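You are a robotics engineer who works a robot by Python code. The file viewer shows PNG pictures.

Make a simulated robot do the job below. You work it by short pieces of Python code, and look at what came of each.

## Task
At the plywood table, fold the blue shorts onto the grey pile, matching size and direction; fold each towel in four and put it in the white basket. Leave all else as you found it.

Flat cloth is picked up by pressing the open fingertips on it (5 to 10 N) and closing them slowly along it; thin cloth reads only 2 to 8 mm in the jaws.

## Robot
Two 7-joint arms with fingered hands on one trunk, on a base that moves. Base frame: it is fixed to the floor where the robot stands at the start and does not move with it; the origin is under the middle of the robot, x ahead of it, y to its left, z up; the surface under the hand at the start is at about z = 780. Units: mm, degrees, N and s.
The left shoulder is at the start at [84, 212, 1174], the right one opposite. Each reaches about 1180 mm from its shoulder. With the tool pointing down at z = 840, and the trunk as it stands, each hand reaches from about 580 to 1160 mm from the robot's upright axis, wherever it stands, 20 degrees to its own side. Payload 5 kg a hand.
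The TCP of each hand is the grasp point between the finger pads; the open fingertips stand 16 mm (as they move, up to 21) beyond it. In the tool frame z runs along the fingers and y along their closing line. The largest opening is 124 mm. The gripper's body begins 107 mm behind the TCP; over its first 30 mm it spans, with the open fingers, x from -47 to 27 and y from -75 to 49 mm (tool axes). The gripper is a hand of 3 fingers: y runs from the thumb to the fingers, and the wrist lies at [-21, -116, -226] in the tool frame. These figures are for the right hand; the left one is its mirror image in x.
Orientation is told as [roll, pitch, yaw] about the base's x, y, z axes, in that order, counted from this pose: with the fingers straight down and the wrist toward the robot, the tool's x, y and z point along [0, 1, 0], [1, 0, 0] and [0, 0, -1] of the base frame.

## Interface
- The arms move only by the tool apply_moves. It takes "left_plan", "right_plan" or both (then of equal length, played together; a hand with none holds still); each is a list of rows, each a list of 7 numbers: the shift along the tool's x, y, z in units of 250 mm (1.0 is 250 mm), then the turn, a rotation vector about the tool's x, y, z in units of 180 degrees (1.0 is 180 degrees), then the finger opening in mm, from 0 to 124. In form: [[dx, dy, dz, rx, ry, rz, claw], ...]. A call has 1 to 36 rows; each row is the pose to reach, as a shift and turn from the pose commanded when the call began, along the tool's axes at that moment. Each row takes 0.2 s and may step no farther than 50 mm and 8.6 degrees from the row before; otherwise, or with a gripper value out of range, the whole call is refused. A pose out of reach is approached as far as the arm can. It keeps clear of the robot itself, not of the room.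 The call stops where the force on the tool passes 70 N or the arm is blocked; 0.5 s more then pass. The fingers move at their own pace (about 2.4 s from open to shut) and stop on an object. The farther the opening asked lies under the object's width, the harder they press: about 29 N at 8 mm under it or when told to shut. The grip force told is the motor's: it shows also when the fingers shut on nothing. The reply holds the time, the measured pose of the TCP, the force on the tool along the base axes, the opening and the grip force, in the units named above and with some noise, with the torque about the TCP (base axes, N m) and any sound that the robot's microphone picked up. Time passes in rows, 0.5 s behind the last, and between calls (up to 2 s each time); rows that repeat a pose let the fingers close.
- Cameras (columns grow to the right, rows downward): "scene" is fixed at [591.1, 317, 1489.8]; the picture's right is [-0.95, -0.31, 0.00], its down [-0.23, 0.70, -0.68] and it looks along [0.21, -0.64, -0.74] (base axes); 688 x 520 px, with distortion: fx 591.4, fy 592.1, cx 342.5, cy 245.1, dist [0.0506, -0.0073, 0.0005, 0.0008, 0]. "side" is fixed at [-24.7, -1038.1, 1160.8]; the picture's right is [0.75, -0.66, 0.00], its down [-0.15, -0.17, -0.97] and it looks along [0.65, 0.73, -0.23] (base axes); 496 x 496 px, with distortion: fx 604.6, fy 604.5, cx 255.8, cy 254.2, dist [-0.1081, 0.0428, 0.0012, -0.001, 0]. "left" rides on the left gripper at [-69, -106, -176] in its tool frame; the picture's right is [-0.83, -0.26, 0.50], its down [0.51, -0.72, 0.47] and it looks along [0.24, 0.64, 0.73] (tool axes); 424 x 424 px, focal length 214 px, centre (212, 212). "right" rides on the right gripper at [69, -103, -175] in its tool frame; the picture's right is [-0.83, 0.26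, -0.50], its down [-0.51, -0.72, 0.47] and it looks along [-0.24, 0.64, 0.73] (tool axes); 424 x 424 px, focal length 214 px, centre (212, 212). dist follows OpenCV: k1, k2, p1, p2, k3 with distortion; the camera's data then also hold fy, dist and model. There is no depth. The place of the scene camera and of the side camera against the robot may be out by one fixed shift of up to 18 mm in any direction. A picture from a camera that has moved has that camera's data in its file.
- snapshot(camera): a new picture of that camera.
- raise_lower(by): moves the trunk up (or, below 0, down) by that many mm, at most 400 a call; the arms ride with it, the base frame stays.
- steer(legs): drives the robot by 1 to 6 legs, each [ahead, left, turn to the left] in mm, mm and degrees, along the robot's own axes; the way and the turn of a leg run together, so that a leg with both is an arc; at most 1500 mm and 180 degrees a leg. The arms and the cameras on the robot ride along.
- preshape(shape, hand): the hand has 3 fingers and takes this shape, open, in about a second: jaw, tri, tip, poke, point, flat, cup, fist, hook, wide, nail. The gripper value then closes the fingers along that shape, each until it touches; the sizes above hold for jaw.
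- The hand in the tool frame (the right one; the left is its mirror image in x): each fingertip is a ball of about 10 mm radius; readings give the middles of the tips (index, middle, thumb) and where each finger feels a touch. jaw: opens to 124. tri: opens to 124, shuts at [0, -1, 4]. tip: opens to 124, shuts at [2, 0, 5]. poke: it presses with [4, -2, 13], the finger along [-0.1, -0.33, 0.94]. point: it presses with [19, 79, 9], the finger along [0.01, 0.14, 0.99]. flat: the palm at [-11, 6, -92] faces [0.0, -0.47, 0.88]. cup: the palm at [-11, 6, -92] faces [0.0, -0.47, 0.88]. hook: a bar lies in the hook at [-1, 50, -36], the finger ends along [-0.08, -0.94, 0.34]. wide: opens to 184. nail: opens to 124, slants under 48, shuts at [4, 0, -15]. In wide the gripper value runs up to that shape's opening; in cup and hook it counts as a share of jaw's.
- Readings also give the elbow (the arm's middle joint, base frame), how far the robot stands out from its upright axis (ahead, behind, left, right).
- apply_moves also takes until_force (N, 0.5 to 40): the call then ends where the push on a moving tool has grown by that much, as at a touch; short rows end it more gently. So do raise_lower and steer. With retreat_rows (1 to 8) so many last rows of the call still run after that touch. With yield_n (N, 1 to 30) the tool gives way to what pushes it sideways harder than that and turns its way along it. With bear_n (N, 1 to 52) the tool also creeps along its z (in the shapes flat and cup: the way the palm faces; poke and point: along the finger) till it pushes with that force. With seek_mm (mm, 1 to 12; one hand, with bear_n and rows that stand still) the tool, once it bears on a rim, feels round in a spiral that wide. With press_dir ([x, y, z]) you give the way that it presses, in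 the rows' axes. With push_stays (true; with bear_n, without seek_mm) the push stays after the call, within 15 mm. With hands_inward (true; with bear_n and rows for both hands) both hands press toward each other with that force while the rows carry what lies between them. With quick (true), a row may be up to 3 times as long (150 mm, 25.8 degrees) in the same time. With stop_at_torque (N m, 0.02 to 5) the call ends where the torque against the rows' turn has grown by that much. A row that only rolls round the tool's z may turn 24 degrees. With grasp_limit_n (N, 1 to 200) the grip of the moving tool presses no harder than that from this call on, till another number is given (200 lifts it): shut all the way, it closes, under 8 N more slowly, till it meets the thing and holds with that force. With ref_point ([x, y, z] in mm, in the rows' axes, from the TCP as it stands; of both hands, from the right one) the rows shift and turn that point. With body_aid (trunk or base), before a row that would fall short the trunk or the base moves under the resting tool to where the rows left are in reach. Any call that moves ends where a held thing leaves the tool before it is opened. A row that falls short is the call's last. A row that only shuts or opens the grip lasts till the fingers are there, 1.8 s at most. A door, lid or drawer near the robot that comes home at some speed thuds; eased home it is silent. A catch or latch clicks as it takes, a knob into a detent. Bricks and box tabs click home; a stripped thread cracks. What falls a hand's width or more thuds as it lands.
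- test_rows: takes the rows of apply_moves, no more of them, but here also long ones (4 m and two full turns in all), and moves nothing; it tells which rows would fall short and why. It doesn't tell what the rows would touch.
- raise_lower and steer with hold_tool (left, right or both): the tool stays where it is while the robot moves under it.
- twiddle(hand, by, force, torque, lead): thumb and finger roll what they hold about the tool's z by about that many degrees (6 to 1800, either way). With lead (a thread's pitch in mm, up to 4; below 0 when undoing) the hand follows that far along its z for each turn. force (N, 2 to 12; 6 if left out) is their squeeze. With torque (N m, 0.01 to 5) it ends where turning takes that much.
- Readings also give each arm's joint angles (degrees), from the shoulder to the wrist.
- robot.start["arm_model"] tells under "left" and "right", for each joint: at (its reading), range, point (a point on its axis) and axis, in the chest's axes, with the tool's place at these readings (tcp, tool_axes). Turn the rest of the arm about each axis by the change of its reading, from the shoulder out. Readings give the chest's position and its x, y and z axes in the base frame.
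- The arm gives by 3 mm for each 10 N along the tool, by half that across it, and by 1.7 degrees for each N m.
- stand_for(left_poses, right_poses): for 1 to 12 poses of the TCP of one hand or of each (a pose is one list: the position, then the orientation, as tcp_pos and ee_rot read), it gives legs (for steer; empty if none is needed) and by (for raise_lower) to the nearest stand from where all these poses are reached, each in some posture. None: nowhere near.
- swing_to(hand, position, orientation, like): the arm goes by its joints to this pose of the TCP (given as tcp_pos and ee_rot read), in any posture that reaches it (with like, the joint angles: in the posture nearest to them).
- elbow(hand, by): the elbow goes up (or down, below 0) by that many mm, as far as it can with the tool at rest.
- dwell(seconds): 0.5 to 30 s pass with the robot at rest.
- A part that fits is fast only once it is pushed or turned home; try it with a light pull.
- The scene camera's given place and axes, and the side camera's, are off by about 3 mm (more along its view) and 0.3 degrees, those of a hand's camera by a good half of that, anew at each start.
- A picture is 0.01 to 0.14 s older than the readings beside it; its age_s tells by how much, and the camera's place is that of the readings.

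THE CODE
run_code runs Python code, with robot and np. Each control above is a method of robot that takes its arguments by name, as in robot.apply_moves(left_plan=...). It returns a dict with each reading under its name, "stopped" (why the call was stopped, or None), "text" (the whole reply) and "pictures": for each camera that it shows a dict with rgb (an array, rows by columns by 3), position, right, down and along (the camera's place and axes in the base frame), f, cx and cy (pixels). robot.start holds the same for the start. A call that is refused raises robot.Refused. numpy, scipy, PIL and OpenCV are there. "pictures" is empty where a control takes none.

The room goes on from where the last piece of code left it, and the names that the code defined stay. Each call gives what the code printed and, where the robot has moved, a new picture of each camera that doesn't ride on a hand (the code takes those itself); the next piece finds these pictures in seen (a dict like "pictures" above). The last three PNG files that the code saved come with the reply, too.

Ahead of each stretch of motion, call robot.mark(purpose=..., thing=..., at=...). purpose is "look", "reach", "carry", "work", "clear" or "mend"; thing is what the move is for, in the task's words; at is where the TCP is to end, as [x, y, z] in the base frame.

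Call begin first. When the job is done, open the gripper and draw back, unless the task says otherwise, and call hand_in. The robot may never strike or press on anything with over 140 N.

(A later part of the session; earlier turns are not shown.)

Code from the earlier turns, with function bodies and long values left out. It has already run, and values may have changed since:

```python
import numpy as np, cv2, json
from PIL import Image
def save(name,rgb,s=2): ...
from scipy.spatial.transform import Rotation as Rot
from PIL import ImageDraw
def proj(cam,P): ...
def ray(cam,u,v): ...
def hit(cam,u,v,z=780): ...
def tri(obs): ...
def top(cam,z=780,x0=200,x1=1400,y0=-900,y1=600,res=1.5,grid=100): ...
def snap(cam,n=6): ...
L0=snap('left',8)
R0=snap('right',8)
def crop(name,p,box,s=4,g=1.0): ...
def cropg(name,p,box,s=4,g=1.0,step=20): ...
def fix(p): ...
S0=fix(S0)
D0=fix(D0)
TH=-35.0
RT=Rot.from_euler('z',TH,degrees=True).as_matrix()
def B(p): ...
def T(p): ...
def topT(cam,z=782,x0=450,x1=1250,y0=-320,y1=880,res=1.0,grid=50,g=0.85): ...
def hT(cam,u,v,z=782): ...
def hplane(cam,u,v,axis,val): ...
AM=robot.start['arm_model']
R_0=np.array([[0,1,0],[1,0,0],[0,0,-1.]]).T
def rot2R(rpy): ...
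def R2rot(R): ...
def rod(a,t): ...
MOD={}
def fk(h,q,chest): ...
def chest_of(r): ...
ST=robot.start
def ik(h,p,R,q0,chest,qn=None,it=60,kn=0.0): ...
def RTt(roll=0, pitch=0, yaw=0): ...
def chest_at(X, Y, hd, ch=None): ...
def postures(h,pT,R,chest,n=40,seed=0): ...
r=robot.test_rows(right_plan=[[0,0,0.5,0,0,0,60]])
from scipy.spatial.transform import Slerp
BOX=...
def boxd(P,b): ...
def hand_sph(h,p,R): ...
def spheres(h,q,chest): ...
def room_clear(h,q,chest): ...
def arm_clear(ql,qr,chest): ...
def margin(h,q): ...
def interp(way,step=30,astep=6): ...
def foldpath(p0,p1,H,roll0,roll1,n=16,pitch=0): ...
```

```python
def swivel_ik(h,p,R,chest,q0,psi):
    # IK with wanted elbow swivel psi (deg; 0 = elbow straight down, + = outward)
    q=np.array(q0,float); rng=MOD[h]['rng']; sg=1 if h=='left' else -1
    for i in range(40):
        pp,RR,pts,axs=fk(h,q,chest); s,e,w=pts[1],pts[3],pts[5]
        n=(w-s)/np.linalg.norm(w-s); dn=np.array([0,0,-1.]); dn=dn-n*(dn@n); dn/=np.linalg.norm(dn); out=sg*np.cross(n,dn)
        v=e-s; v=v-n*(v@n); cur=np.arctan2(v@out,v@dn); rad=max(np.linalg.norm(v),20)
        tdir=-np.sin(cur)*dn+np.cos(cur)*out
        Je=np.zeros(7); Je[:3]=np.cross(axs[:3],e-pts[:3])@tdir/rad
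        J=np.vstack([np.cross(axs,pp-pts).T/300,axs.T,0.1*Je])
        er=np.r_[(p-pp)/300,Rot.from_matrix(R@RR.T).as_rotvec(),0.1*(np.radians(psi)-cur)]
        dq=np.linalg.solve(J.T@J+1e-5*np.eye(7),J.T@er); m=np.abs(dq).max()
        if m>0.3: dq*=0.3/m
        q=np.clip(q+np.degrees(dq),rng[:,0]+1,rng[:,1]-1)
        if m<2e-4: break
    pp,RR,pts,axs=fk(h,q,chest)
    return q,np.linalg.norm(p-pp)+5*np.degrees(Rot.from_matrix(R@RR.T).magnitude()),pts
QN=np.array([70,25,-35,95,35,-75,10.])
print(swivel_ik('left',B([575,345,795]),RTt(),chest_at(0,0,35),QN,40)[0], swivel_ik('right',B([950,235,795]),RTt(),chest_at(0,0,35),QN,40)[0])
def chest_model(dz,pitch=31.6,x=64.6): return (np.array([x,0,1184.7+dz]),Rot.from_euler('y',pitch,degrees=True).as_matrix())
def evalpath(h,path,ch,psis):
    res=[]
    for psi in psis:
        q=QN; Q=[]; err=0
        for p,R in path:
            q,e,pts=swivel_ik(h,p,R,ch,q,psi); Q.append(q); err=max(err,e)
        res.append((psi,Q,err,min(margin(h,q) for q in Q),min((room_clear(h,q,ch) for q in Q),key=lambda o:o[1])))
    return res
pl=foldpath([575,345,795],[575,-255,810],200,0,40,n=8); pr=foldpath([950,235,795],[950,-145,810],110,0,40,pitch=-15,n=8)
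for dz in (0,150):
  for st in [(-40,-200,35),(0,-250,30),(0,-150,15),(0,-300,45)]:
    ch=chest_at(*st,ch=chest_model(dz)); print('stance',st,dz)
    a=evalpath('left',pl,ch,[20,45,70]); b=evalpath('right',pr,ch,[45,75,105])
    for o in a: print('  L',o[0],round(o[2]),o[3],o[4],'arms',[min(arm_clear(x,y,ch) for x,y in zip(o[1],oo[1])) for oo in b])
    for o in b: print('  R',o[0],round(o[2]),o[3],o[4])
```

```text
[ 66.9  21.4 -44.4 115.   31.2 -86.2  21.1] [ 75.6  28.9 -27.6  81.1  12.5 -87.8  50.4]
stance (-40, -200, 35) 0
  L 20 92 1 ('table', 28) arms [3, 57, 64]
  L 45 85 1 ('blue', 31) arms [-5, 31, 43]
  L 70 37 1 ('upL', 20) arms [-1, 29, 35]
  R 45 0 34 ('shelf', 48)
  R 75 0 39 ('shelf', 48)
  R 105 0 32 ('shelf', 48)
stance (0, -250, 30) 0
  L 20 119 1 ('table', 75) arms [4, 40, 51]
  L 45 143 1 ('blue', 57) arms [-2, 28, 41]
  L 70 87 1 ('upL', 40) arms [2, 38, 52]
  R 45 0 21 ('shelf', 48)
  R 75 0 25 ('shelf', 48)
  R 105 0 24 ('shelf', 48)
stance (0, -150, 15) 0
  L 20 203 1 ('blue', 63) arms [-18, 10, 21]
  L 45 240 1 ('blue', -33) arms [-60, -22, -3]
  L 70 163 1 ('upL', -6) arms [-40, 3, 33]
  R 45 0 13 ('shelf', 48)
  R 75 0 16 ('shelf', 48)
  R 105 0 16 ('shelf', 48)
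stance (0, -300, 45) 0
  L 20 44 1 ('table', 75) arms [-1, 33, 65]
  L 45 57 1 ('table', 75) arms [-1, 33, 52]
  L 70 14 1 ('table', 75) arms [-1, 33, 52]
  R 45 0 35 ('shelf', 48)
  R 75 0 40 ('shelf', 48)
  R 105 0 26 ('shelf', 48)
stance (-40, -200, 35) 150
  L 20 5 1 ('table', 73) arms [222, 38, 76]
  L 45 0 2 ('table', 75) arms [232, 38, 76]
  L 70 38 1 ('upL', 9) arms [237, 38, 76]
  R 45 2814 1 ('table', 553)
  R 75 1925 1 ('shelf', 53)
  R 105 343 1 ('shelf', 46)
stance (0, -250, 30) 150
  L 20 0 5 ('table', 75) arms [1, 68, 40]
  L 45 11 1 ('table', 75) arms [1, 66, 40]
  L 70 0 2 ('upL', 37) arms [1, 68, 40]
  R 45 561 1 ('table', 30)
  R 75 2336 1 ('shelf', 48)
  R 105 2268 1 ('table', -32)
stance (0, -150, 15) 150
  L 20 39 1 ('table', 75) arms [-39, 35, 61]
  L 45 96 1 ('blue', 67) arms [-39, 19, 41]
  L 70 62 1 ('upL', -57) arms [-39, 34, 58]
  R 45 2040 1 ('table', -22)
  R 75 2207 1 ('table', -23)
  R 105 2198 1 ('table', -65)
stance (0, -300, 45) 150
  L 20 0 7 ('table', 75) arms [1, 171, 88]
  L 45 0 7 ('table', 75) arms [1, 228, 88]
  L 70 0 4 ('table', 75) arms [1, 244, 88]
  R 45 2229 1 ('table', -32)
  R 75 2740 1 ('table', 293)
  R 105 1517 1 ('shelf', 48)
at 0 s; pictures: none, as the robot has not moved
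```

```python
def swivel_ik(h,p,R,chest,q0,psi,it=80):
    q=np.array(q0,float); rng=MOD[h]['rng'].copy(); rng[3,0]=22; sg=1 if h=='left' else -1
    for i in range(it):
        pp,RR,pts,axs=fk(h,q,chest); s,e,w=pts[1],pts[3],pts[5]
        n=(w-s)/np.linalg.norm(w-s); dn=np.array([0,0,-1.]); dn=dn-n*(dn@n); dn/=np.linalg.norm(dn); out=sg*np.cross(n,dn)
        v=e-s; v=v-n*(v@n); cur=np.arctan2(v@out,v@dn); rad=max(np.linalg.norm(v),60)
        tdir=-np.sin(cur)*dn+np.cos(cur)*out
        Je=np.zeros(7); Je[:3]=np.cross(axs[:3],e-pts[:3])@tdir/rad
        J=np.vstack([np.cross(axs,pp-pts).T/300,axs.T,0.1*Je])
        er=np.r_[(p-pp)/300,Rot.from_matrix(R@RR.T).as_rotvec(),0.1*(np.radians(psi)-cur)]
        lam=1e-4+0.05*min(1,er[:6]@er[:6])
        dq=np.linalg.solve(J.T@J+lam*np.eye(7),J.T@er)
        sat=((q<=rng[:,0]+1.01)&(dq<0))|((q>=rng[:,1]-1.01)&(dq>0))
        if sat.any():
            J[:,sat]=0; dq=np.linalg.solve(J.T@J+lam*np.eye(7),J.T@er)
        m=np.abs(dq).max()
        if m>0.2: dq*=0.2/m
        q=np.clip(q+np.degrees(dq),rng[:,0]+1,rng[:,1]-1)
        if m<2e-4: break
    pp,RR,pts,axs=fk(h,q,chest)
    return q,np.linalg.norm(p-pp)+5*np.degrees(Rot.from_matrix(R@RR.T).magnitude()),pts
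pl=foldpath([575,345,795],[575,-255,810],200,0,35,n=8); pr=foldpath([980,220,795],[980,-125,810],110,0,40,pitch=-25,n=8)
cl=[(B([742,5,797]),RTt()),(B([720,5,1090]),RTt(0,-10,0)),(B([760,660,1090]),RTt(20,0,0)),(B([660,660,950]),RTt(30,0,0)),(B([548,660,825]),RTt(30,0,0))]
cr=[(B(T(p)-[0,210,0]),R) for p,R in cl]
for dz in (0,100,180):
  for st in [(0,-200,35),(20,-250,35),(20,-300,45)]:
    ch=chest_at(*st,ch=chest_model(dz)); print('stance',st,dz)
    a=evalpath('left',pl,ch,[20,45,70]); b=evalpath('right',pr,ch,[45,75,105])
    for o in a: print('  L',o[0],round(o[2]),o[3],o[4],'arms',[min(arm_clear(x,y,ch) for x,y in zip(o[1],oo[1])) for oo in b])
    for o in b: print('  R',o[0],round(o[2]),o[3],o[4],o[1][0][3].round())
    a=evalpath('left',cl,ch,[20,45,70]); b=evalpath('right',cr,ch,[45,75,105])
    for o in a: print('   carry L',o[0],round(o[2]),o[3],o[4],'arms',[min(arm_clear(x,y,ch) for x,y in zip(o[1],oo[1])) for oo in b])
    for o in b: print('   carry R',o[0],round(o[2]),o[3],o[4])
```

```text
stance (0, -200, 35) 0
  L 20 13 1 ('table', 75) arms [-27, 11, 25]
  L 45 8 1 ('blue', 22) arms [-28, 10, 23]
  L 70 12 1 ('upL', 16) arms [-24, 13, 21]
  R 45 0 37 ('shelf', 35) 48.0
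  R 75 0 42 ('shelf', 35) 48.0
  R 105 0 33 ('shelf', 35) 48.0
   carry L 20 4 10 ('upL', -15) arms [12, 12, 11]
   carry L 45 4 19 ('upL', -54) arms [12, 12, 11]
   carry L 70 4 21 ('upL', -80) arms [12, 12, 11]
   carry R 45 2 1 ('blue', 36)
   carry R 75 0 7 ('blue', 36)
   carry R 105 1 1 ('blue', 36)
stance (20, -250, 35) 0
  L 20 12 1 ('table', 75) arms [-6, 27, 48]
  L 45 7 1 ('blue', 60) arms [-9, 24, 45]
  L 70 2 1 ('upL', 42) arms [-12, 21, 43]
  R 45 0 31 ('shelf', 35) 42.0
  R 75 0 36 ('shelf', 35) 42.0
  R 105 0 33 ('shelf', 35) 42.0
   carry L 20 24 9 ('upL', -10) arms [12, 12, 12]
   carry L 45 24 19 ('upL', -48) arms [12, 12, 12]
   carry L 70 23 21 ('upL', -72) arms [12, 12, 12]
   carry R 45 3 1 ('blue', 36)
   carry R 75 0 5 ('blue', 36)
   carry R 105 0 1 ('blue', 36)
stance (20, -300, 45) 0
  L 20 12 1 ('table', 75) arms [-12, 25, 48]
  L 45 6 1 ('table', 75) arms [-11, 27, 45]
  L 70 0 1 ('table', 75) arms [-12, 25, 42]
  R 45 0 37 ('shelf', 35) 43.0
  R 75 0 41 ('shelf', 35) 43.0
  R 105 0 30 ('shelf', 35) 43.0
   carry L 20 100 9 ('upL', 1) arms [12, 12, 11]
   carry L 45 100 21 ('upL', -14) arms [12, 12, 11]
   carry L 70 100 21 ('upL', -24) arms [12, 12, 11]
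   carry R 45 3 1 ('blue', 36)
   carry R 75 0 2 ('blue', 36)
   carry R 105 1 1 ('blue', 36)
stance (0, -200, 35) 100
  L 20 1 1 ('table', 75) arms [-35, 26, 55]
  L 45 5 1 ('table', 75) arms [-35, 26, 57]
  L 70 0 2 ('upL', -5) arms [-35, 26, 55]
  R 45 0 33 ('shelf', 35) 38.0
  R 75 0 36 ('shelf', 35) 38.0
  R 105 0 36 ('shelf', 35) 38.0
   carry L 20 0 14 ('upL', -29) arms [12, 12, 11]
   carry L 45 0 25 ('upL', -68) arms [12, 12, 11]
   carry L 70 0 26 ('upL', -80) arms [12, 12, 11]
   carry R 45 1 1 ('blue', 36)
   carry R 75 0 5 ('blue', 36)
   carry R 105 1 1 ('blue', 36)
stance (20, -250, 35) 100
  L 20 2 1 ('table', 75) arms [-13, 46, 72]
  L 45 8 1 ('table', 75) arms [-13, 51, 77]
  L 70 0 1 ('upL', 34) arms [-13, 46, 72]
  R 45 0 27 ('shelf', 35) 29.0
  R 75 0 27 ('shelf', 35) 29.0
  R 105 0 27 ('shelf', 35) 29.0
   carry L 20 14 17 ('upL', -17) arms [12, 12, 12]
   carry L 45 14 21 ('upL', -48) arms [12, 12, 12]
   carry L 70 14 21 ('upL', -67) arms [12, 12, 12]
   carry R 45 3 1 ('blue', 36)
   carry R 75 0 5 ('blue', 36)
   carry R 105 0 1 ('blue', 36)
stance (20, -300, 45) 100
  L 20 0 5 ('table', 75) arms [-3, 53, 80]
  L 45 0 3 ('table', 75) arms [-3, 53, 80]
  L 70 0 6 ('table', 75) arms [-3, 53, 80]
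  R 45 0 30 ('shelf', 35) 32.0
  R 75 0 30 ('shelf', 35) 32.0
  R 105 0 30 ('shelf', 35) 32.0
   carry L 20 92 12 ('upL', 5) arms [11, 11, 11]
   carry L 45 92 21 ('upL', -7) arms [12, 12, 11]
   carry L 70 92 21 ('upL', -16) arms [12, 12, 11]
   carry R 45 4 1 ('blue', 36)
   carry R 75 0 3 ('blue', 36)
   carry R 105 1 1 ('blue', 36)
stance (0, -200, 35) 180
  L 20 0 6 ('table', 75) arms [-37, 39, 80]
  L 45 0 4 ('table', 75) arms [-37, 39, 80]
  L 70 0 2 ('upL', 5) arms [-37, 39, 80]
  R 45 3 21 ('shelf', 35) 23.0
  R 75 3 21 ('shelf', 35) 23.0
  R 105 3 21 ('shelf', 35) 23.0
   carry L 20 0 16 ('upL', -29) arms [12, 12, 12]
   carry L 45 0 25 ('upL', -60) arms [12, 12, 12]
   carry L 70 0 25 ('upL', -80) arms [12, 12, 12]
   carry R 45 0 6 ('blue', 36)
   carry R 75 0 6 ('blue', 36)
   carry R 105 30 1 ('blue', 36)
stance (20, -250, 35) 180
  L 20 0 9 ('table', 75) arms [-7, 68, 89]
  L 45 0 5 ('table', 75) arms [-7, 68, 89]
  L 70 0 7 ('upL', 46) arms [-7, 68, 89]
  R 45 21 21 ('shelf', 39) 23.0
  R 75 21 21 ('shelf', 39) 23.0
  R 105 21 21 ('shelf', 39) 23.0
   carry L 20 15 20 ('upL', -14) arms [12, 12, 12]
   carry L 45 15 21 ('upL', -41) arms [12, 12, 12]
   carry L 70 15 21 ('upL', -60) arms [12, 12, 12]
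   carry R 45 0 3 ('blue', 36)
   carry R 75 0 5 ('blue', 36)
   carry R 105 0 5 ('blue', 36)
stance (20, -300, 45) 180
  L 20 0 11 ('table', 75) arms [7, 78, 89]
  L 45 0 10 ('table', 75) arms [7, 78, 89]
  L 70 0 7 ('table', 75) arms [7, 78, 89]
  R 45 17 21 ('shelf', 38) 23.0
  R 75 17 21 ('shelf', 38) 23.0
  R 105 17 21 ('shelf', 38) 23.0
   carry L 20 93 15 ('upL', 2) arms [11, 11, 11]
   carry L 45 93 21 ('upL', -10) arms [12, 12, 12]
   carry L 70 93 21 ('upL', -25) arms [12, 12, 12]
   carry R 45 1 1 ('blue', 36)
   carry R 75 0 4 ('blue', 36)
   carry R 105 0 1 ('blue', 36)
at 0 s; pictures: none, as the robot has not moved
```

```python
def pose(h,r=None):
    r=r or ST; return np.array(r[h+'_tcp_pos'],float),rot2R(r[h+'_ee_rot'])
def rows_from(p0,R0_,seq):
    return [list((R0_.T@(p-p0))/250)+list(Rot.from_matrix(R0_.T@R).as_rotvec()/np.pi)+[float(c)] for p,R,c in seq]
def lin(a,b,n):
    sl=Slerp([0,1],Rot.from_matrix([a[1],b[1]]))
    return [(a[0]+(b[0]-a[0])*i/n,sl(i/n).as_matrix(),a[2]+(b[2]-a[2])*i/n) for i in range(1,n+1)]
def emul(st,p,R,dz=0):
    # pose as it would stand against the robot if the robot were at stance st
    Rz=Rot.from_euler('z',st[2]+TH,degrees=True).as_matrix()
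    return Rz.T@(p-B([st[0],st[1],dz])),Rz.T@R
def test_emul(st,pl,pr,dz=0):
    kw={}
    for h,path in (('left',pl),('right',pr)):
        if path is None: continue
        p0,R0_=pose(h); seq=[(*emul(st,p,R,dz),60) for p,R in path]
        kw[h+'_plan']=rows_from(p0,R0_,seq)
    return robot.test_rows(**kw)['text']
pl=[(B([575,345,880]),RTt())]+foldpath([575,345,795],[575,-255,810],200,0,35,n=12); pr=[(B([930,220,850]),RTt(0,-20,0))]+foldpath([980,220,795],[980,-125,810],110,0,40,pitch=-25,n=12)
for st,dz in [((0,0,35),0),((0,-200,35),0),((0,-200,35),100),((20,-270,40),0),((20,-270,40),100)]:
    print(st,dz,test_emul(st,pl,pr,dz)[:700]); print()
```

```text
(0, 0, 35) 0 left hand would fall short: row 10, 11, 12, 13, 14 (row 10: joint 2 at its end (1 is at the shoulder); short by 13.0 mm and 1.0 degrees; no clear posture reaches the last pose from here; it does with the base -141.0 mm ahead and -141.0 to the left; with body_aid the robot looks for a place from which the rows are in reach)
left fingertips at the last pose, as now bent (base frame): [[380.0, -584.0, 801.0], [392.0, -567.0, 815.0], [267.0, -497.0, 808.0]]
right fingertips at the last pose, as now bent (base frame): [[795.0, -697.0, 813.0], [785.0, -713.0, 796.0], [673.0, -622.0, 809.0]]

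(0, -200, 35) 0 right hand would fall short: row 1, 2, 3, 4 (row 1: joint 1, 2 at its end (1 is at the shoulder); short by 43.0 mm and 4.0 degrees; another posture of the arm reaches the last pose; with body_aid the robot looks for a place from which the rows are in reach)
left fingertips at the last pose, as now bent (base frame): [[495.0, -420.0, 801.0], [507.0, -403.0, 815.0], [381.0, -333.0, 808.0]]
right fingertips at the last pose, as now bent (base frame): [[910.0, -533.0, 813.0], [900.0, -549.0, 796.0], [788.0, -458.0, 808.0]]

(0, -200, 35) 100 right hand would fall short: row 1, 2, 3, 4, 5 (row 1: joint 1, 2 at its end (1 is at the shoulder); short by 65.0 mm and 5.0 degrees; another posture of the arm reaches the last pose; with body_aid the robot looks for a place from which the rows are in reach)
left fingertips at the last pose, as now bent (base frame): [[495.0, -420.0, 701.0], [507.0, -403.0, 715.0], [381.0, -333.0, 708.0]]
right fingertips at the last pose, as now bent (base frame): [[910.0, -533.0, 713.0], [900.0, -549.0, 696.0], [788.0, -458.0, 708.0]]

(20, -270, 40) 0 right hand would fall short: row 1, 2, 3, 4 (row 1: joint 1, 2 at its end (1 is at the shoulder); short by 48.0 mm and 5.0 degrees; another posture of the arm reaches the last pose; with body_aid the robot looks for a place from which the rows are in reach)
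left fingertips at the last pose, as now bent (base frame): [[486.0, -395.0, 801.0], [500.0, -379.0, 815.0], [381.0, -298.0, 808.0]]
right fingertips at the last pose, as now bent (base frame): [[889.0, -544.0, 813.0], [878.0, -559.0, 796.0], [775.0, -458.0, 808.0]]

(20, -270, 40) 100 right hand would fall short: row 1, 2, 3, 4, 5 (row 1: joint 1, 2 at its end (1 is at the shoulder); short by 70.0 mm and 6.0 degrees; another posture of the arm reaches the last pose; with body_aid the robot looks for a place from which the rows are in reach)
left fingertips at the last pose, as now bent (base frame): [[486.0, -395.0, 701.0], [500.0, -379.0, 715.0], [381.0, -298.0, 708.0]]
right fingertips at the last pose, as now bent (base frame): [[889.0, -544.0, 713.0], [878.0, -559.0, 696.0], [774.0, -459.0, 708.0]]
at 0 s; pictures: scene, side
```

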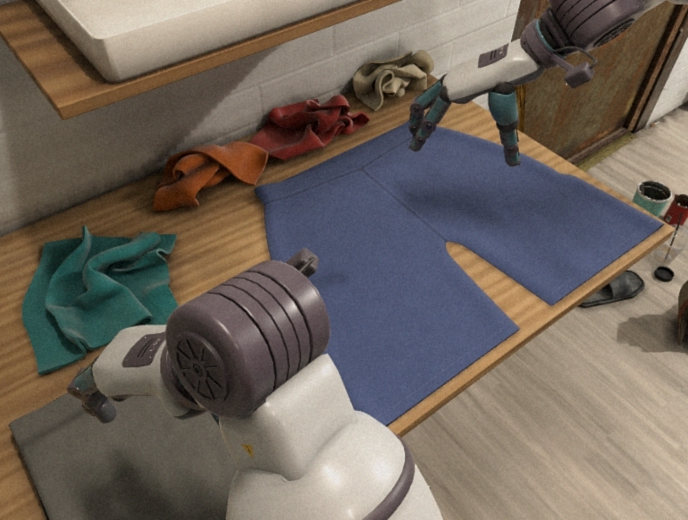

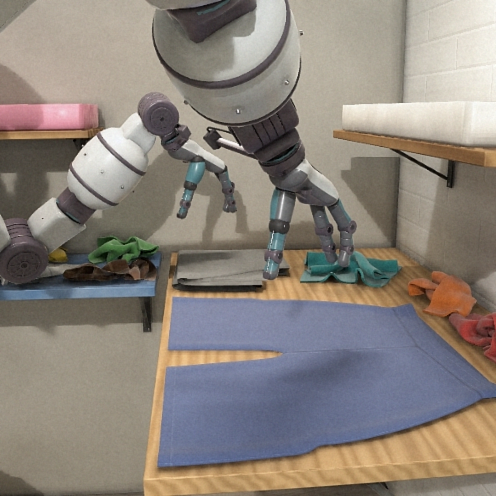

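```python
def upd(r):
    global ST
    if 'left_tcp_pos' in r: ST=r
    return r
def show(r=None,hs=('left','right')):
    r=r or ST
    print('t',r.get('t'),'stopped',r.get('stopped'),'base',r.get('robot x, y, heading'),'chest',r.get('chest position'))
    for h in hs:
        p,R=pose(h,r); q=np.array(r[h+'_joint angles'])
        print(' ',h,'T',T(p),'rpy',R2rot(RT.T@R),'F',T(r[h+'_contact_force']),'w',r[h+'_grip_width'],'g',r[h+'_grasp_force'],'el',T(r[h+'_elbow']).round(),'q',q.round(),room_clear(h,q,chest_of(r)))
    known=set(robot.start.keys())
    ex={k:v for k,v in r.items() if k not in known}
    if ex: print('  extra',ex)
def mark(purpose,thing,atT): robot.mark(purpose=purpose,thing=thing,at=[float(x) for x in B(atT)])
mark('reach','blue shorts',[585,336,800])
d=B([0,-200,0])-[1.9,0.5,0]
r=upd(robot.steer(legs=[[float(d[0]),float(d[1]),0]])); show(); print(r['text'][:300])
```

```text
t 2.7 stopped None base [-114.1, -162.9, -0.1] chest [-47.8, -161.3, 1184.8]
  left T [616.2 352.1 938.9] rpy [ 0.1  0.2 35.1] F [-0.1  0.3 -0.1] w 123.6 g 0.2 el [184. 302. 865.] q [  77.   13.  -24.  103.   15. -105.   27.] ('blue', 95)
  right T [ 749.1 -183.9  945.4] rpy [-0.2 -0.1 34.9] F [-0.1  0.1  0.5] w 123.6 g 0.2 el [ 504. -642. 1345.] q [ 19. 112.  -1. 126.  66. -40.  58.] ('shelf', 121)
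t: 2.7
left_tcp_pos: [706.7, -65.0, 938.9]
left_ee_rot: [0.1, 0.2, 0.1]
left_contact_force: [0.1, 0.3, -0.1]
left_wrist_torque: [-0.04, 0.01, -0.03]
left_grip_width: 123.6
left_grasp_force: 0.2
left_shape: jaw
left_fingertips: [[-8.9, 71.1, 3.6], [15.9, 71.5, 5.5], [0.0, -72.1, 2.1]]
left_joint angl
at 3 s; pictures: scene, side
```

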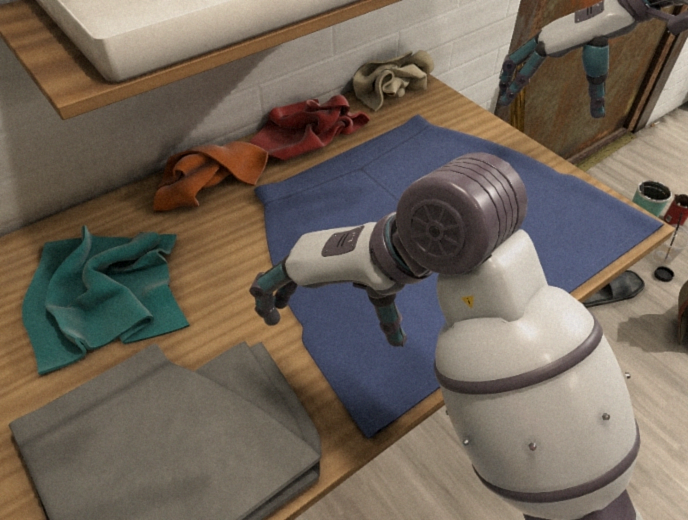

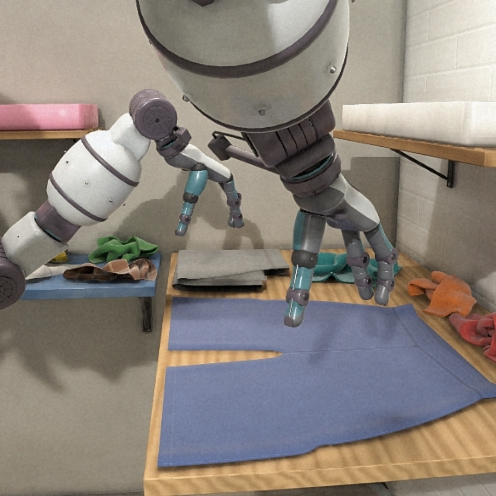

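```python
_snap=snap
def snap(cam,n=4): return fix(_snap(cam,n))
S1=snap('scene',8); L1=snap('left',4); R1=snap('right',4); D1=snap('side',6)
topT(S1,z=803,x0=480,x1=900,y0=330,y1=780,res=0.5).save('a.png')
topT(L1,z=782,x0=480,x1=1200,y0=100,y1=820,res=0.8).save('b.png')
save('c.png',R1['rgb'])
ch=chest_of(ST)
tgt=(B([880,170,880]),RTt(0,-25,0))
for psi in (60,75,90):
    qg,e,pts=swivel_ik('right',*tgt,ch,QN,psi); q0=np.array(ST['right_joint angles'])
    print(psi,qg,e)
    for s in np.linspace(0,1,7):
        q=q0+(qg-q0)*s; p,R,pts,_=fk('right',q,ch); print('  ',T(p).round(),T(pts[5]).round(),room_clear('right',q,ch),arm_clear(np.array(ST['left_joint angles']),q,ch))
```

```text
60 [ 88.   29.4 -57.5  91.4  -1.  -92.   76. ] 2.5129526516596457e-06
   [ 749. -185.  945.] [ 666. -267. 1171.] ('shelf', 121) 367
   [ 824. -247.  918.] [ 707. -318. 1132.] ('shelf', 121) 420
   [ 871. -263.  863.] [ 737. -318. 1073.] ('table', 146) 438
   [ 900. -217.  808.] [ 758. -260. 1015.] ('table', 91) 411
   [ 914. -116.  781.] [ 763. -149.  983.] ('table', 64) 340
   [910.  22. 803.] [740.  -4. 990.] ('table', 87) 222
   [880. 170. 880.] [ 680.  149. 1035.] ('table', 103) 65
75 [ 99.   33.6 -74.2  91.4   9.4 -91.2  87.1] 4.3475460867002126e-07
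   [ 749. -185.  945.] [ 666. -267. 1171.] ('shelf', 121) 367
   [ 817. -253.  911.] [ 707. -322. 1129.] ('shelf', 132) 423
   [ 857. -265.  849.] [ 736. -321. 1066.] ('table', 130) 440
   [ 880. -210.  791.] [ 756. -256. 1008.] ('table', 71) 408
   [ 892. -102.  767.] [ 759. -139.  980.] ('table', 48) 331
   [894.  33. 795.] [735.   5. 991.] ('table', 79) 213
   [880. 170. 880.] [ 680.  149. 1035.] ('shelf', 112) 65
90 [111.4  34.9 -92.1  91.4  19.4 -88.4  97.9] 3.7320724902066076e-06
   [ 749. -185.  945.] [ 666. -267. 1171.] ('shelf', 121) 367
   [ 810. -256.  903.] [ 706. -327. 1124.] ('shelf', 144) 427
   [ 840. -259.  832.] [ 734. -322. 1054.] ('table', 110) 440
   [ 855. -190.  770.] [ 751. -246.  996.] ('table', 46) 398
   [864. -75. 750.] [ 750. -121.  972.] ('table', 27) 313
   [872.  53. 785.] [725.  21. 990.] ('table', 67) 197
   [880. 170. 880.] [ 680.  149. 1035.] ('shelf', 112) 65
at 3 s; pictures: a.png, b.png, c.png
```

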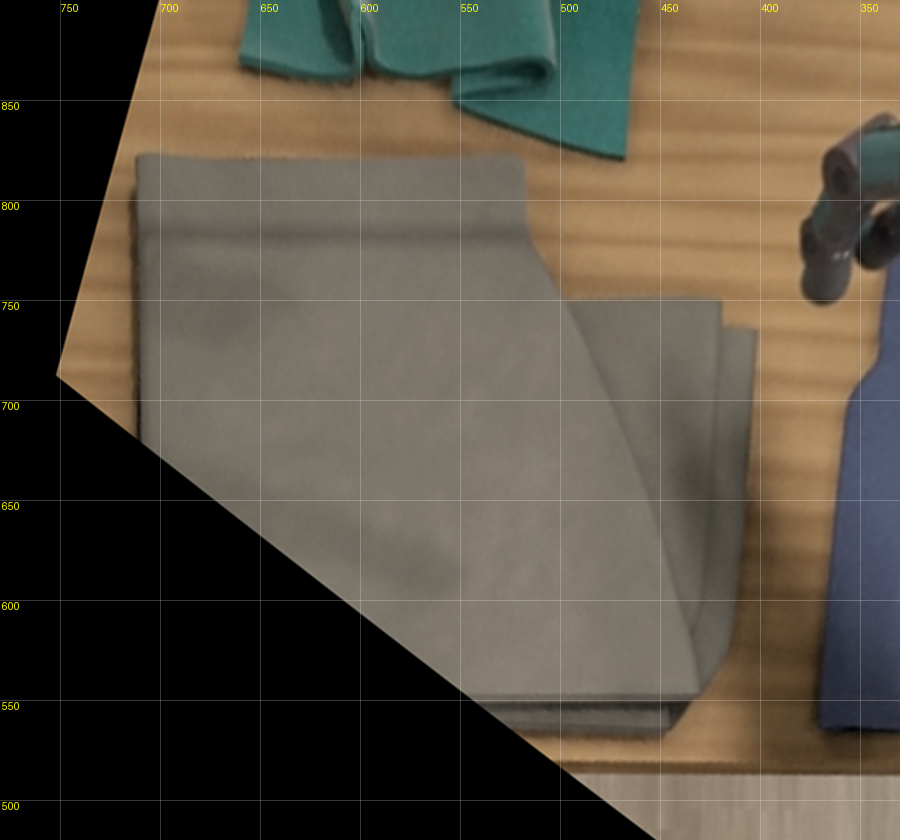

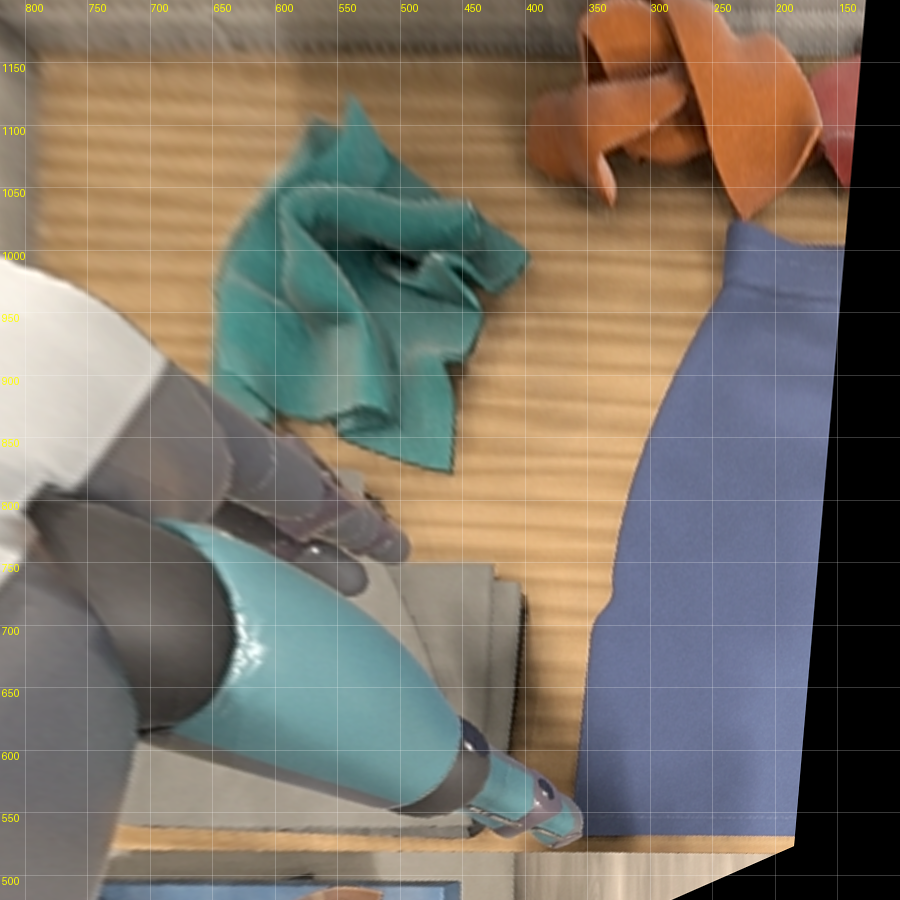

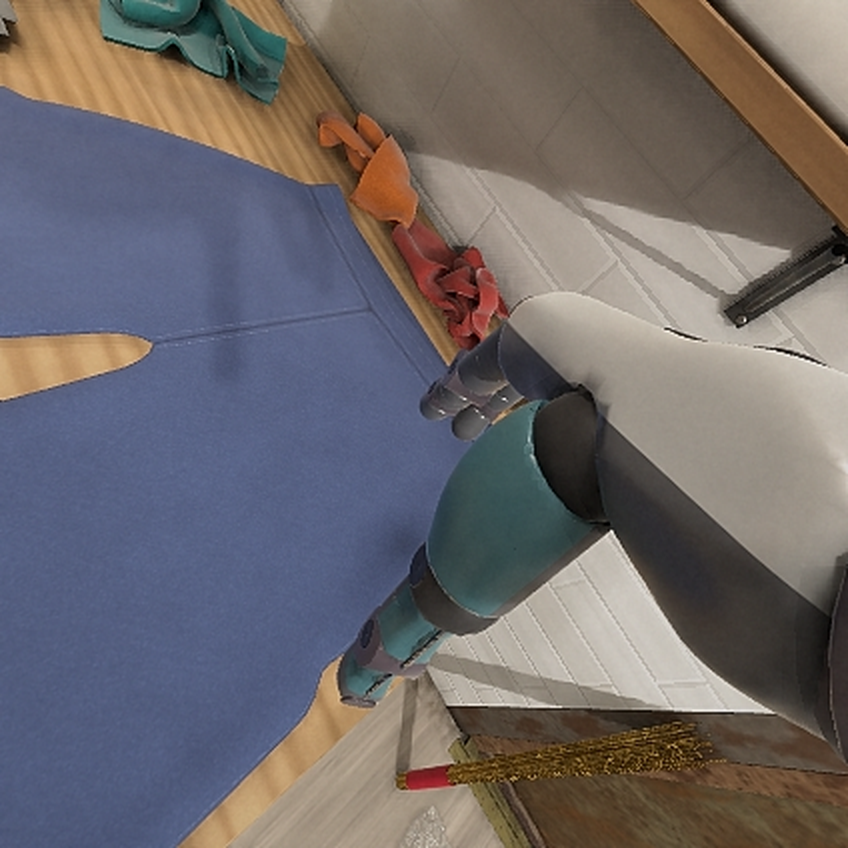

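```python
def elbow_sim(h,q,ch,by):
    q=np.array(q,float); p,R,pts,_=fk(h,q,ch); z0=pts[3][2]
    for i in range(600):
        pp,RR,pts,axs=fk(h,q,ch)
        if (pts[3][2]-z0)*np.sign(by)>=abs(by): break
        J=np.vstack([np.cross(axs,pp-pts).T/300,axs.T]); n=np.linalg.svd(J)[2][-1]
        dz=np.cross(axs[:3],pts[3]-pts[:3])[:,2]@n[:3]
        q=q+n*np.sign(dz*by)*1.0; q,_,_,_=ik(h,p,R,q,ch,it=5)
    return q
def track(h,q,path,ch):
    Q=[];err=0
    for x in path:
        q,e,a,pts=ik(h,x[0],x[1],q,ch,it=25); Q.append(q); err=max(err,e+5*a)
    return Q,err
def summ(h,Q,ch): 
    cl=[room_clear(h,q,ch) for q in Q]; i=int(np.argmin([c[1] for c in cl]))
    return 'margin',min(margin(h,q) for q in Q),cl[i],'at',i,'end q',Q[-1].round(),'el',T(fk(h,Q[-1],ch)[2][3]).round()
def Z(path,c=55): return [(p,R,c) for p,R in path]
l0=(*pose('left'),124); r0=(*pose('right'),124)
la=lin(l0,(B([585,336,850]),RTt(),55),10)+lin((B([585,336,850]),RTt(),55),(B([585,336,800]),RTt(),55),4)
ra=lin(r0,(B([900,190,860]),RTt(0,-10,0),55),10)+lin((B([900,190,860]),RTt(0,-10,0),55),(B([968,218,800]),RTt(),55),4)
lf=Z(foldpath([612,336,800],[612,-240,805],215,0,35,n=20)); rf=Z(foldpath([941,218,800],[941,-122,805],110,0,40,pitch=-15,n=20))
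QL,e=track('left',ST['left_joint angles'],la+lf,ch); print('L',e,summ('left',QL,ch))
for by in (-60,-100,-150,-200):
    q=elbow_sim('right',ST['right_joint angles'],ch,by)
    QR,e=track('right',q,ra+rf,ch); print(by,q.round(),round(e),summ('right',QR,ch),'arms',min(arm_clear(a,b,ch) for a,b in zip(QL,QR)),QR[13].round())
```

```text
L 9.35406769542018 ('margin', 1, ('table', 72), 'at', 34, 'end q', array([ 101.,  -22., -100.,   93.,   26., -111.,   61.]), 'el', array([ 396.,   80., 1018.]))
-60 [ 18. 104.   5. 126.  66. -48.  53.] 215 ('margin', 1, ('shelf', 5), 'at', 13, 'end q', array([-65., 105.,  72.,  96.,  43., -20., 105.]), 'el', array([ 578., -603., 1145.])) arms 42 [-65. 146.  84.  57.  52. -68.  79.]
-100 [ 14.  99.  12. 126.  65. -53.  50.] 215 ('margin', 1, ('shelf', 5), 'at', 13, 'end q', array([-65., 105.,  72.,  96.,  43., -20., 105.]), 'el', array([ 578., -603., 1145.])) arms 42 [-65. 146.  84.  57.  52. -68.  79.]
-150 [-11.  93.  41. 126.  65. -59.  47.] 215 ('margin', 1, ('shelf', 5), 'at', 13, 'end q', array([-65., 105.,  72.,  96.,  43., -20., 105.]), 'el', array([ 578., -603., 1145.])) arms 42 [-65. 146.  84.  57.  52. -68.  79.]
-200 [-65.  92.  96. 126.  64. -62.  45.] 215 ('margin', 1, ('shelf', 5), 'at', 13, 'end q', array([-65., 105.,  72.,  96.,  43., -20., 105.]), 'el', array([ 578., -603., 1145.])) arms 42 [-65. 146.  84.  57.  52. -68.  79.]
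at 3 s; pictures: none, as the robot has not moved
```

```python
q0=np.array(ST['right_joint angles']); p0=pose('right')[0]; res=[]
for X in (760,820,880):
 for Y in (-100,0,100):
  for z in (900,950):
   for pit in (-10,-30):
    for psi in (45,70):
     tgt=(B([X,Y,z]),RTt(0,pit,10))
     qg,e,pts=swivel_ik('right',*tgt,ch,QN,psi)
     if e>1: continue
     Q=[q0+(qg-q0)*s for s in np.linspace(0,1,11)]; P=np.array([fk('right',q,ch)[0] for q in Q])
     u=(tgt[0]-p0)/np.linalg.norm(tgt[0]-p0); dev=np.linalg.norm((P-p0)-np.outer((P-p0)@u,u),axis=1).max()
     res.append((round(min(z,945)-P[:,2].min()),round(dev),X,Y,z,pit,psi,min(room_clear('right',q,ch)[1] for q in Q),qg.round()))
for o in sorted(res,key=lambda o:o[0])[:14]: print(o)
```

```text
(3, 97, 880, -100, 900, -10, 45, 76, array([ 60.,  44., -13., 112.,  20., -90.,  43.]))
(3, 67, 880, -100, 900, -30, 45, 92, array([ 48.,  42., -10., 119.,   0., -74.,  48.]))
(5, 80, 820, -100, 900, -10, 45, 107, array([ 55.,  44., -11., 121.,  19., -95.,  46.]))
(9, 98, 880, -100, 950, -10, 45, 34, array([ 65.,  45., -13., 112.,  23., -94.,  43.]))
(10, 62, 760, -100, 900, -10, 45, 120, array([  52.,   43.,  -11.,  129.,   17., -100.,   49.]))
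(10, 59, 820, -100, 900, -30, 45, 88, array([ 44.,  42., -10., 127.,  -3., -79.,  50.]))
(12, 104, 880, -100, 900, -10, 70, 76, array([ 74.,  62., -40., 112.,  32., -81.,  62.]))
(12, 66, 880, -100, 950, -30, 45, 51, array([ 53.,  44., -10., 121.,   4., -79.,  46.]))
(13, 86, 820, -100, 900, -10, 70, 107, array([ 70.,  63., -37., 121.,  30., -86.,  66.]))
(14, 92, 880, -100, 900, -30, 70, 96, array([ 60.,  62., -34., 119.,   5., -73.,  71.]))
(15, 79, 820, -100, 950, -10, 45, 68, array([  61.,   45.,  -12.,  121.,   22., -100.,   46.]))
(16, 68, 760, -100, 900, -10, 70, 121, array([ 66.,  63., -36., 129.,  28., -91.,  70.]))
(20, 83, 820, -100, 900, -30, 70, 121, array([ 56.,  62., -33., 127.,   3., -79.,  73.]))
(21, 59, 760, -100, 900, -30, 45, 86, array([ 40.,  41., -11., 135.,  -6., -85.,  51.]))
at 3 s; pictures: none, as the robot has not moved
```

```python
tgt=(B([860,-80,905]),RTt(0,-20,10))
qg,e,pts=swivel_ik('right',*tgt,ch,QN,62)
Q=[q0+(qg-q0)*s for s in np.linspace(0,1,11)]; print(qg,min(fk('right',q,ch)[0][2] for q in Q),min(room_clear('right',q,ch)[1] for q in Q))
r0=(*tgt,124)
ra=lin(r0,(B([910,190,860]),RTt(0,-10,0),55),10)+lin((B([910,190,860]),RTt(0,-10,0),55),(B([968,218,800]),RTt(),55),4)
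QR,e=track('right',qg,ra+rf,ch); print(round(e),summ('right',QR,ch),'arms',[arm_clear(a,b,ch) for a,b in zip(QL,QR)])
mark('reach','blue shorts',[968,218,800])
r=upd(robot.swing_to(hand='right',position=[float(x) for x in tgt[0]],orientation=[float(x) for x in R2rot(tgt[1])],like=[float(x) for x in qg])); show()
kw={h+'_plan':rows_from(*pose(h),s) for h,s in (('left',la+lf),('right',ra+rf))}
print(robot.test_rows(**kw)['text'])
R2=snap('right',4); save('a.png',R2['rgb'])
```

```text
[ 62.9  55.5 -29.2 118.1  15.5 -82.4  61.4] 889.6291052302702 91
0 ('margin', 24, ('shelf', 36), 'at', 13, 'end q', array([ 46.,  54.,  -9.,  96.,  50., -48.,  61.]), 'el', array([ 496., -574.,  905.])) arms [232, 217, 205, 198, 194, 190, 169, 153, 141, 136, 152, 170, 189, 208, 159, 147, 134, 123, 113, 101, 90, 80, 70, 57, 48, 44, 42, 42, 45, 32, 20, 13, 11, 16, 23]
t 6.6 stopped None base [-114.1, -163.0, -0.1] chest [-47.9, -161.6, 1184.4]
  left T [616.1 351.8 939.1] rpy [ 0.1  0.2 35.1] F [0.2 0.3 0. ] w 123.6 g 0.1 el [184. 302. 865.] q [  77.   13.  -24.  103.   15. -105.   27.] ('blue', 95)
  right T [860.  -79.8 905.1] rpy [ -0.1 -19.9  10.3] F [-0.5  0.5  0.2] w 124.0 g 0.2 el [ 553. -537.  945.] q [ 63.  55. -29. 118.  16. -82.  61.] ('shelf', 91)
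every row is in reach
left fingertips at the last pose, as now bent (base frame): [[419.0, -592.0, 796.0], [432.0, -576.0, 810.0], [305.0, -505.0, 803.0]]
right fingertips at the last pose, as now bent (base frame): [[764.0, -673.0, 808.0], [754.0, -689.0, 791.0], [643.0, -597.0, 803.0]]
at 7 s; pictures: scene, side, a.png
```

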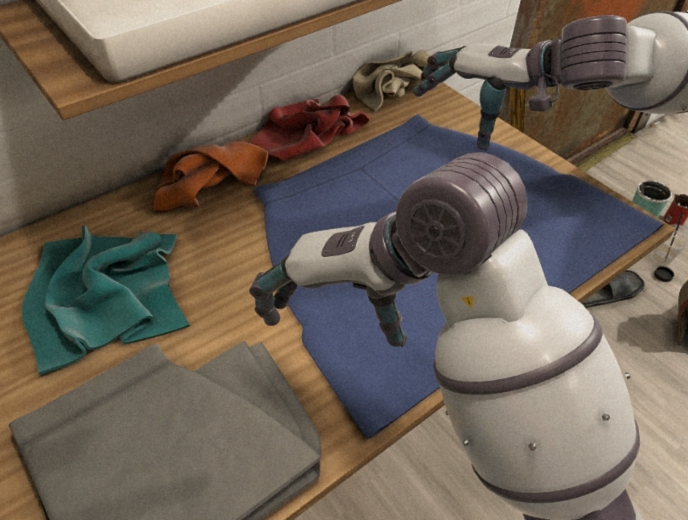

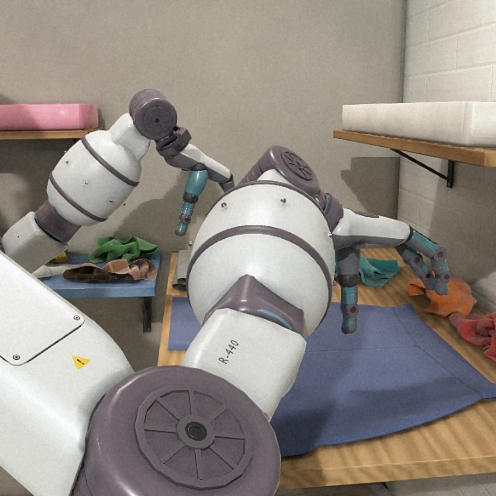

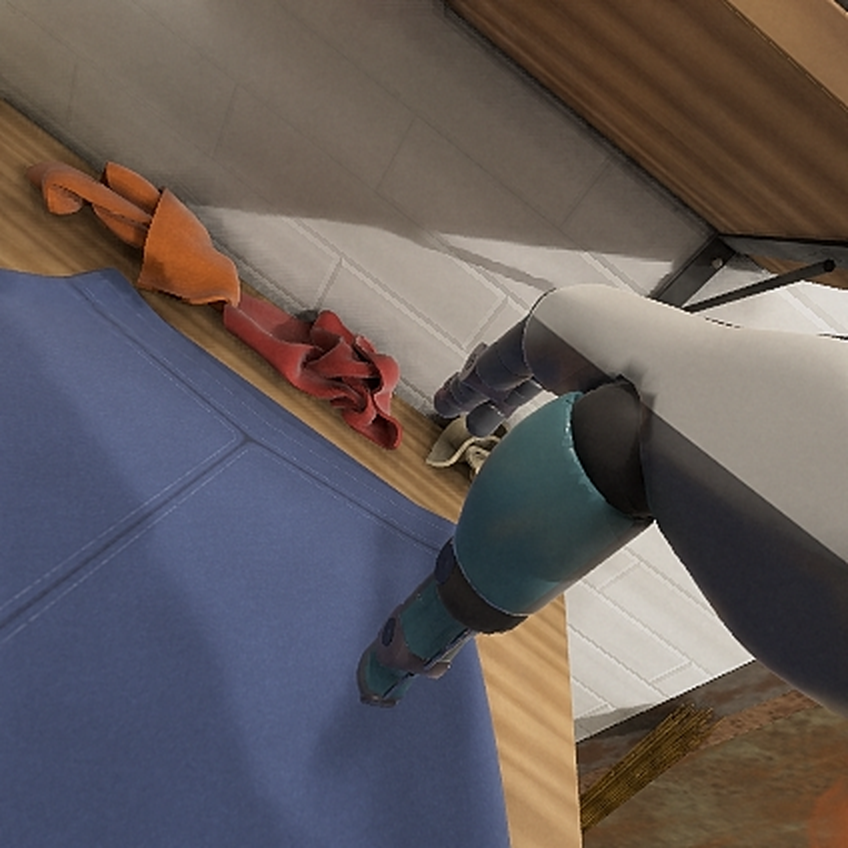

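```python
def tips(h,r=None):
    r=r or ST; p,R=pose(h,r); return p+np.array(r[h+'_fingertips'])@R.T
def overlay(p,pts,s=2,box=None,rad=10,g=0.85):
    box=box or (0,0,p['rgb'].shape[1],p['rgb'].shape[0])
    im=cropg(None,p,box,s,g,0); d=ImageDraw.Draw(im)
    for P in pts:
        u,v=proj(p,np.array(P)); dist=(np.array(P)-p['position'])@p['along']; rr=max(1.5,rad*p['f']/dist*s)
        x,y=(u-box[0]+0.5)*s,(v-box[1]+0.5)*s; d.ellipse([x-rr,y-rr,x+rr,y+rr],outline=(255,255,0))
    return im
def side_by(ims,name):
    W=sum(i.width for i in ims); H=max(i.height for i in ims); o=Image.new('RGB',(W,H)); x=0
    for i in ims: o.paste(i,(x,0)); x+=i.width
    o.save(name)
p,R=pose('right'); print(R.T@(R2['position']-p),R.T@R2['along']*100,ST['right_fingertips'])
p,R=pose('right',robot.start); print(R.T@(R0['position']-p),R.T@R0['along']*100)
R2b=snap('right',1); L2=snap('left',2)
side_by([overlay(R0,tips('right',robot.start),2,(130,120,330,380)),overlay(R2b,tips('right'),2,(130,120,330,380)),overlay(L2,tips('left'),2,(94,120,294,380))],'a.png')
topT(R2,z=783,x0=750,x1=1200,y0=-250,y1=400,res=0.7).save('b.png')
```

```text
[  73.  -103.6 -168.9] [-23.1  63.8  73.4] [[9.4, 71.1, 3.7], [-16.0, 72.0, 5.1], [-0.5, -71.8, 1.7]]
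[  69.2 -102.  -174.4] [-23.5  64.2  73. ]
at 7 s; pictures: a.png, b.png
```

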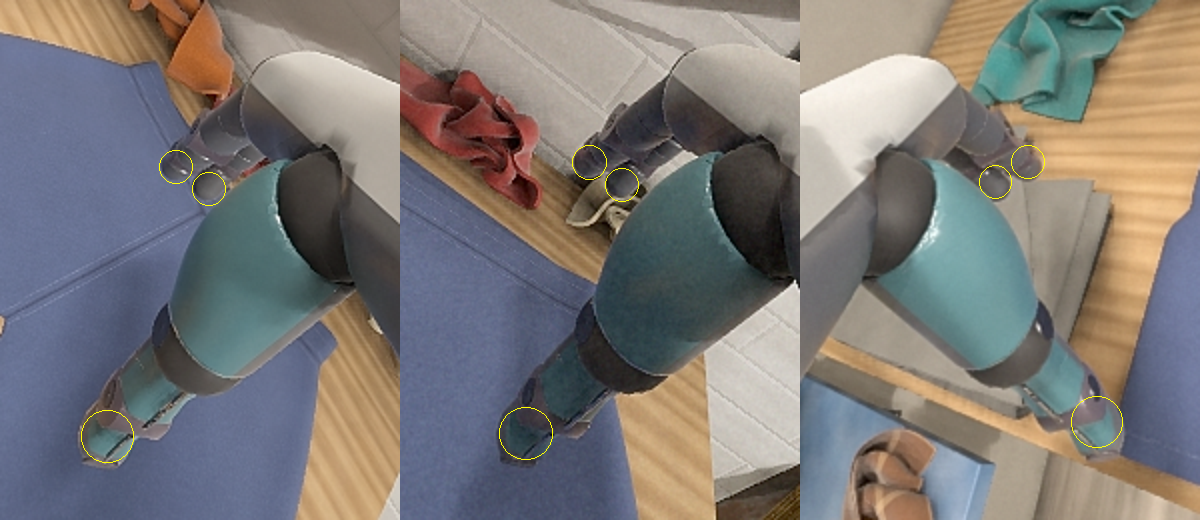

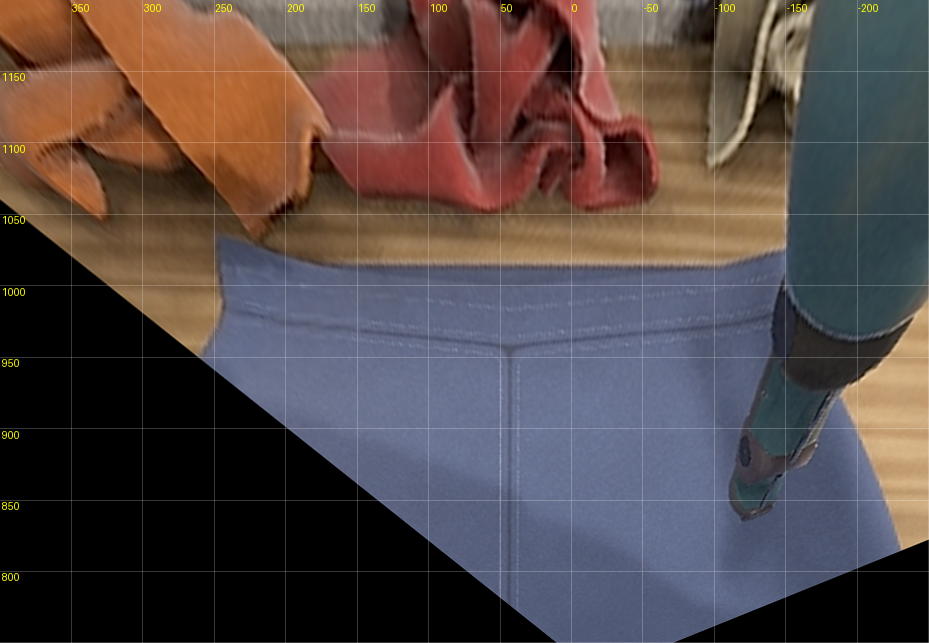

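```python
def camrel(h,c,r):
    p,R=pose(h,r); return Rot.from_matrix(R.T@np.array([c['right'],c['down'],c['along']]).T), R.T@(c['position']-p)
a,pa=camrel('right',R0,robot.start); b,pb=camrel('right',R2,ST); print(np.degrees((b*a.inv()).as_rotvec()),ST['right_joint angles'])
def fit_n(seq0,way,step=40,astep=7.5,n=None):
    # resample a polyline of (p,R,claw) evenly, with smooth start and end
    pts=[seq0]+list(way)
    cost=[max(np.linalg.norm(b[0]-a[0])/step,np.degrees(Rot.from_matrix(b[1]@a[1].T).magnitude())/astep,abs(b[2]-a[2])/30,1e-3) for a,b in zip(pts[:-1],pts[1:])]
    cum=np.r_[0,np.cumsum(cost)]; N=n or int(np.ceil(cum[-1]*1.15))+1
    sl=Slerp(cum,Rot.from_matrix([x[1] for x in pts])); P=np.array([x[0] for x in pts]); C=np.array([x[2] for x in pts],float)
    out=[]
    for i in range(1,N+1):
        s=i/N; s=s-0.15*np.sin(2*np.pi*s)/(2*np.pi)
        t=min(cum[-1],s*cum[-1]); out.append((np.array([np.interp(t,cum,P[:,k]) for k in range(3)]),sl(t).as_matrix(),float(np.interp(t,cum,C))))
    return out
CLAW={'left':124,'right':124}
def cur(h): return (*pose(h),CLAW[h])
def W(p,rpy=(0,0,0),c=55): return (B(p),RTt(*rpy),c)
def plan(left=None,right=None,step=40,astep=7.2):
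    ways={h:w for h,w in (('left',left),('right',right)) if w is not None}
    n=max(len(fit_n(cur(h),w,step,astep)) for h,w in ways.items())
    return {h:fit_n(cur(h),w,step,astep,n) for h,w in ways.items()}
def check(seqs,ctl=False):
    ch=chest_of(ST); QQ={}
    for h,s in seqs.items():
        Q,e=track(h,ST[h+'_joint angles'],s,ch); QQ[h]=Q; print(h,len(s),'err',round(e),*summ(h,Q,ch))
    n=len(next(iter(seqs.values())))
    for h in ('left','right'): QQ.setdefault(h,[np.array(ST[h+'_joint angles'])]*n)
    print('arms',min(arm_clear(a,b,ch) for a,b in zip(QQ['left'],QQ['right'])))
    if ctl: print(robot.test_rows(**{h+'_plan':rows_from(*pose(h),s) for h,s in seqs.items()})['text'].split('\nleft fingertips')[0].split('\nright fingertips')[0])
def run(seqs,**kw):
    r=robot.apply_moves(**{h+'_plan':[[float(x) for x in row] for row in rows_from(*pose(h),s)] for h,s in seqs.items()},**kw)
    for h,s in seqs.items(): CLAW[h]=s[-1][2]
    upd(r); show(r,tuple(seqs)); return r
sq=plan(left=[W([590,338,860]),W([585,338,825])],right=[W([915,170,870],(0,-10,0)),W([962,220,825])]); check(sq)
r=run(sq)
L3=snap('left',3); R3=snap('right',3)
side_by([overlay(L3,tips('left'),2),overlay(R3,tips('right'),2)],'a.png')
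side_by([topT(L3,z=783,x0=480,x1=780,y0=200,y1=450,res=0.5),topT(R3,z=783,x0=850,x1=1150,y0=100,y1=400,res=0.5)],'b.png')
print(T(tips('left')),T(tips('right')))
```

```text
[ 0.3  0.2 -0.1] [62.8, 55.3, -28.8, 118.0, 15.7, -82.4, 60.8]
left 11 err 0 margin 11 ('blue', 79) at 10 end q [ 66.  20. -22. 102.  38. -88.  -4.] el [ 95. 309. 819.]
right 11 err 0 margin 23 ('shelf', 20) at 10 end q [ 93.  14. -40.  55.  12. -83.  56.] el [ 592. -157.  975.]
arms 144
t 9.5 stopped None base [-114.2, -163.0, -0.1] chest [-48.2, -161.9, 1185.3]
  left T [584.6 337.7 825. ] rpy [-0.   0.2 -0. ] F [ 0.3 -0.9 -0.6] w 55.1 g 0.0 el [ 95. 309. 820.] q [ 66.  20. -22. 102.  38. -88.  -4.] ('blue', 79)
  right T [963.2 219.5 825.7] rpy [ 0.1  0.  -0.3] F [-0.1  0.4  0.2] w 53.6 g 0.1 el [ 590. -154.  974.] q [ 93.  14. -39.  55.  10. -83.  56.] ('shelf', 19)
  extra {"left joints allow a turn about the tool's z of": [180.0, -120.0], "right joints allow a turn about the tool's z of": [40.0, -90.0]}
[[621.7 329.8 820.3]
 [621.2 352.7 820.3]
 [547.5 337.5 821.8]] [[1000.1  227.2  820.7]
 [1000.9  204.1  820.9]
 [ 925.2  220.2  821.8]]
at 10 s; pictures: scene, side, a.png, b.png
```

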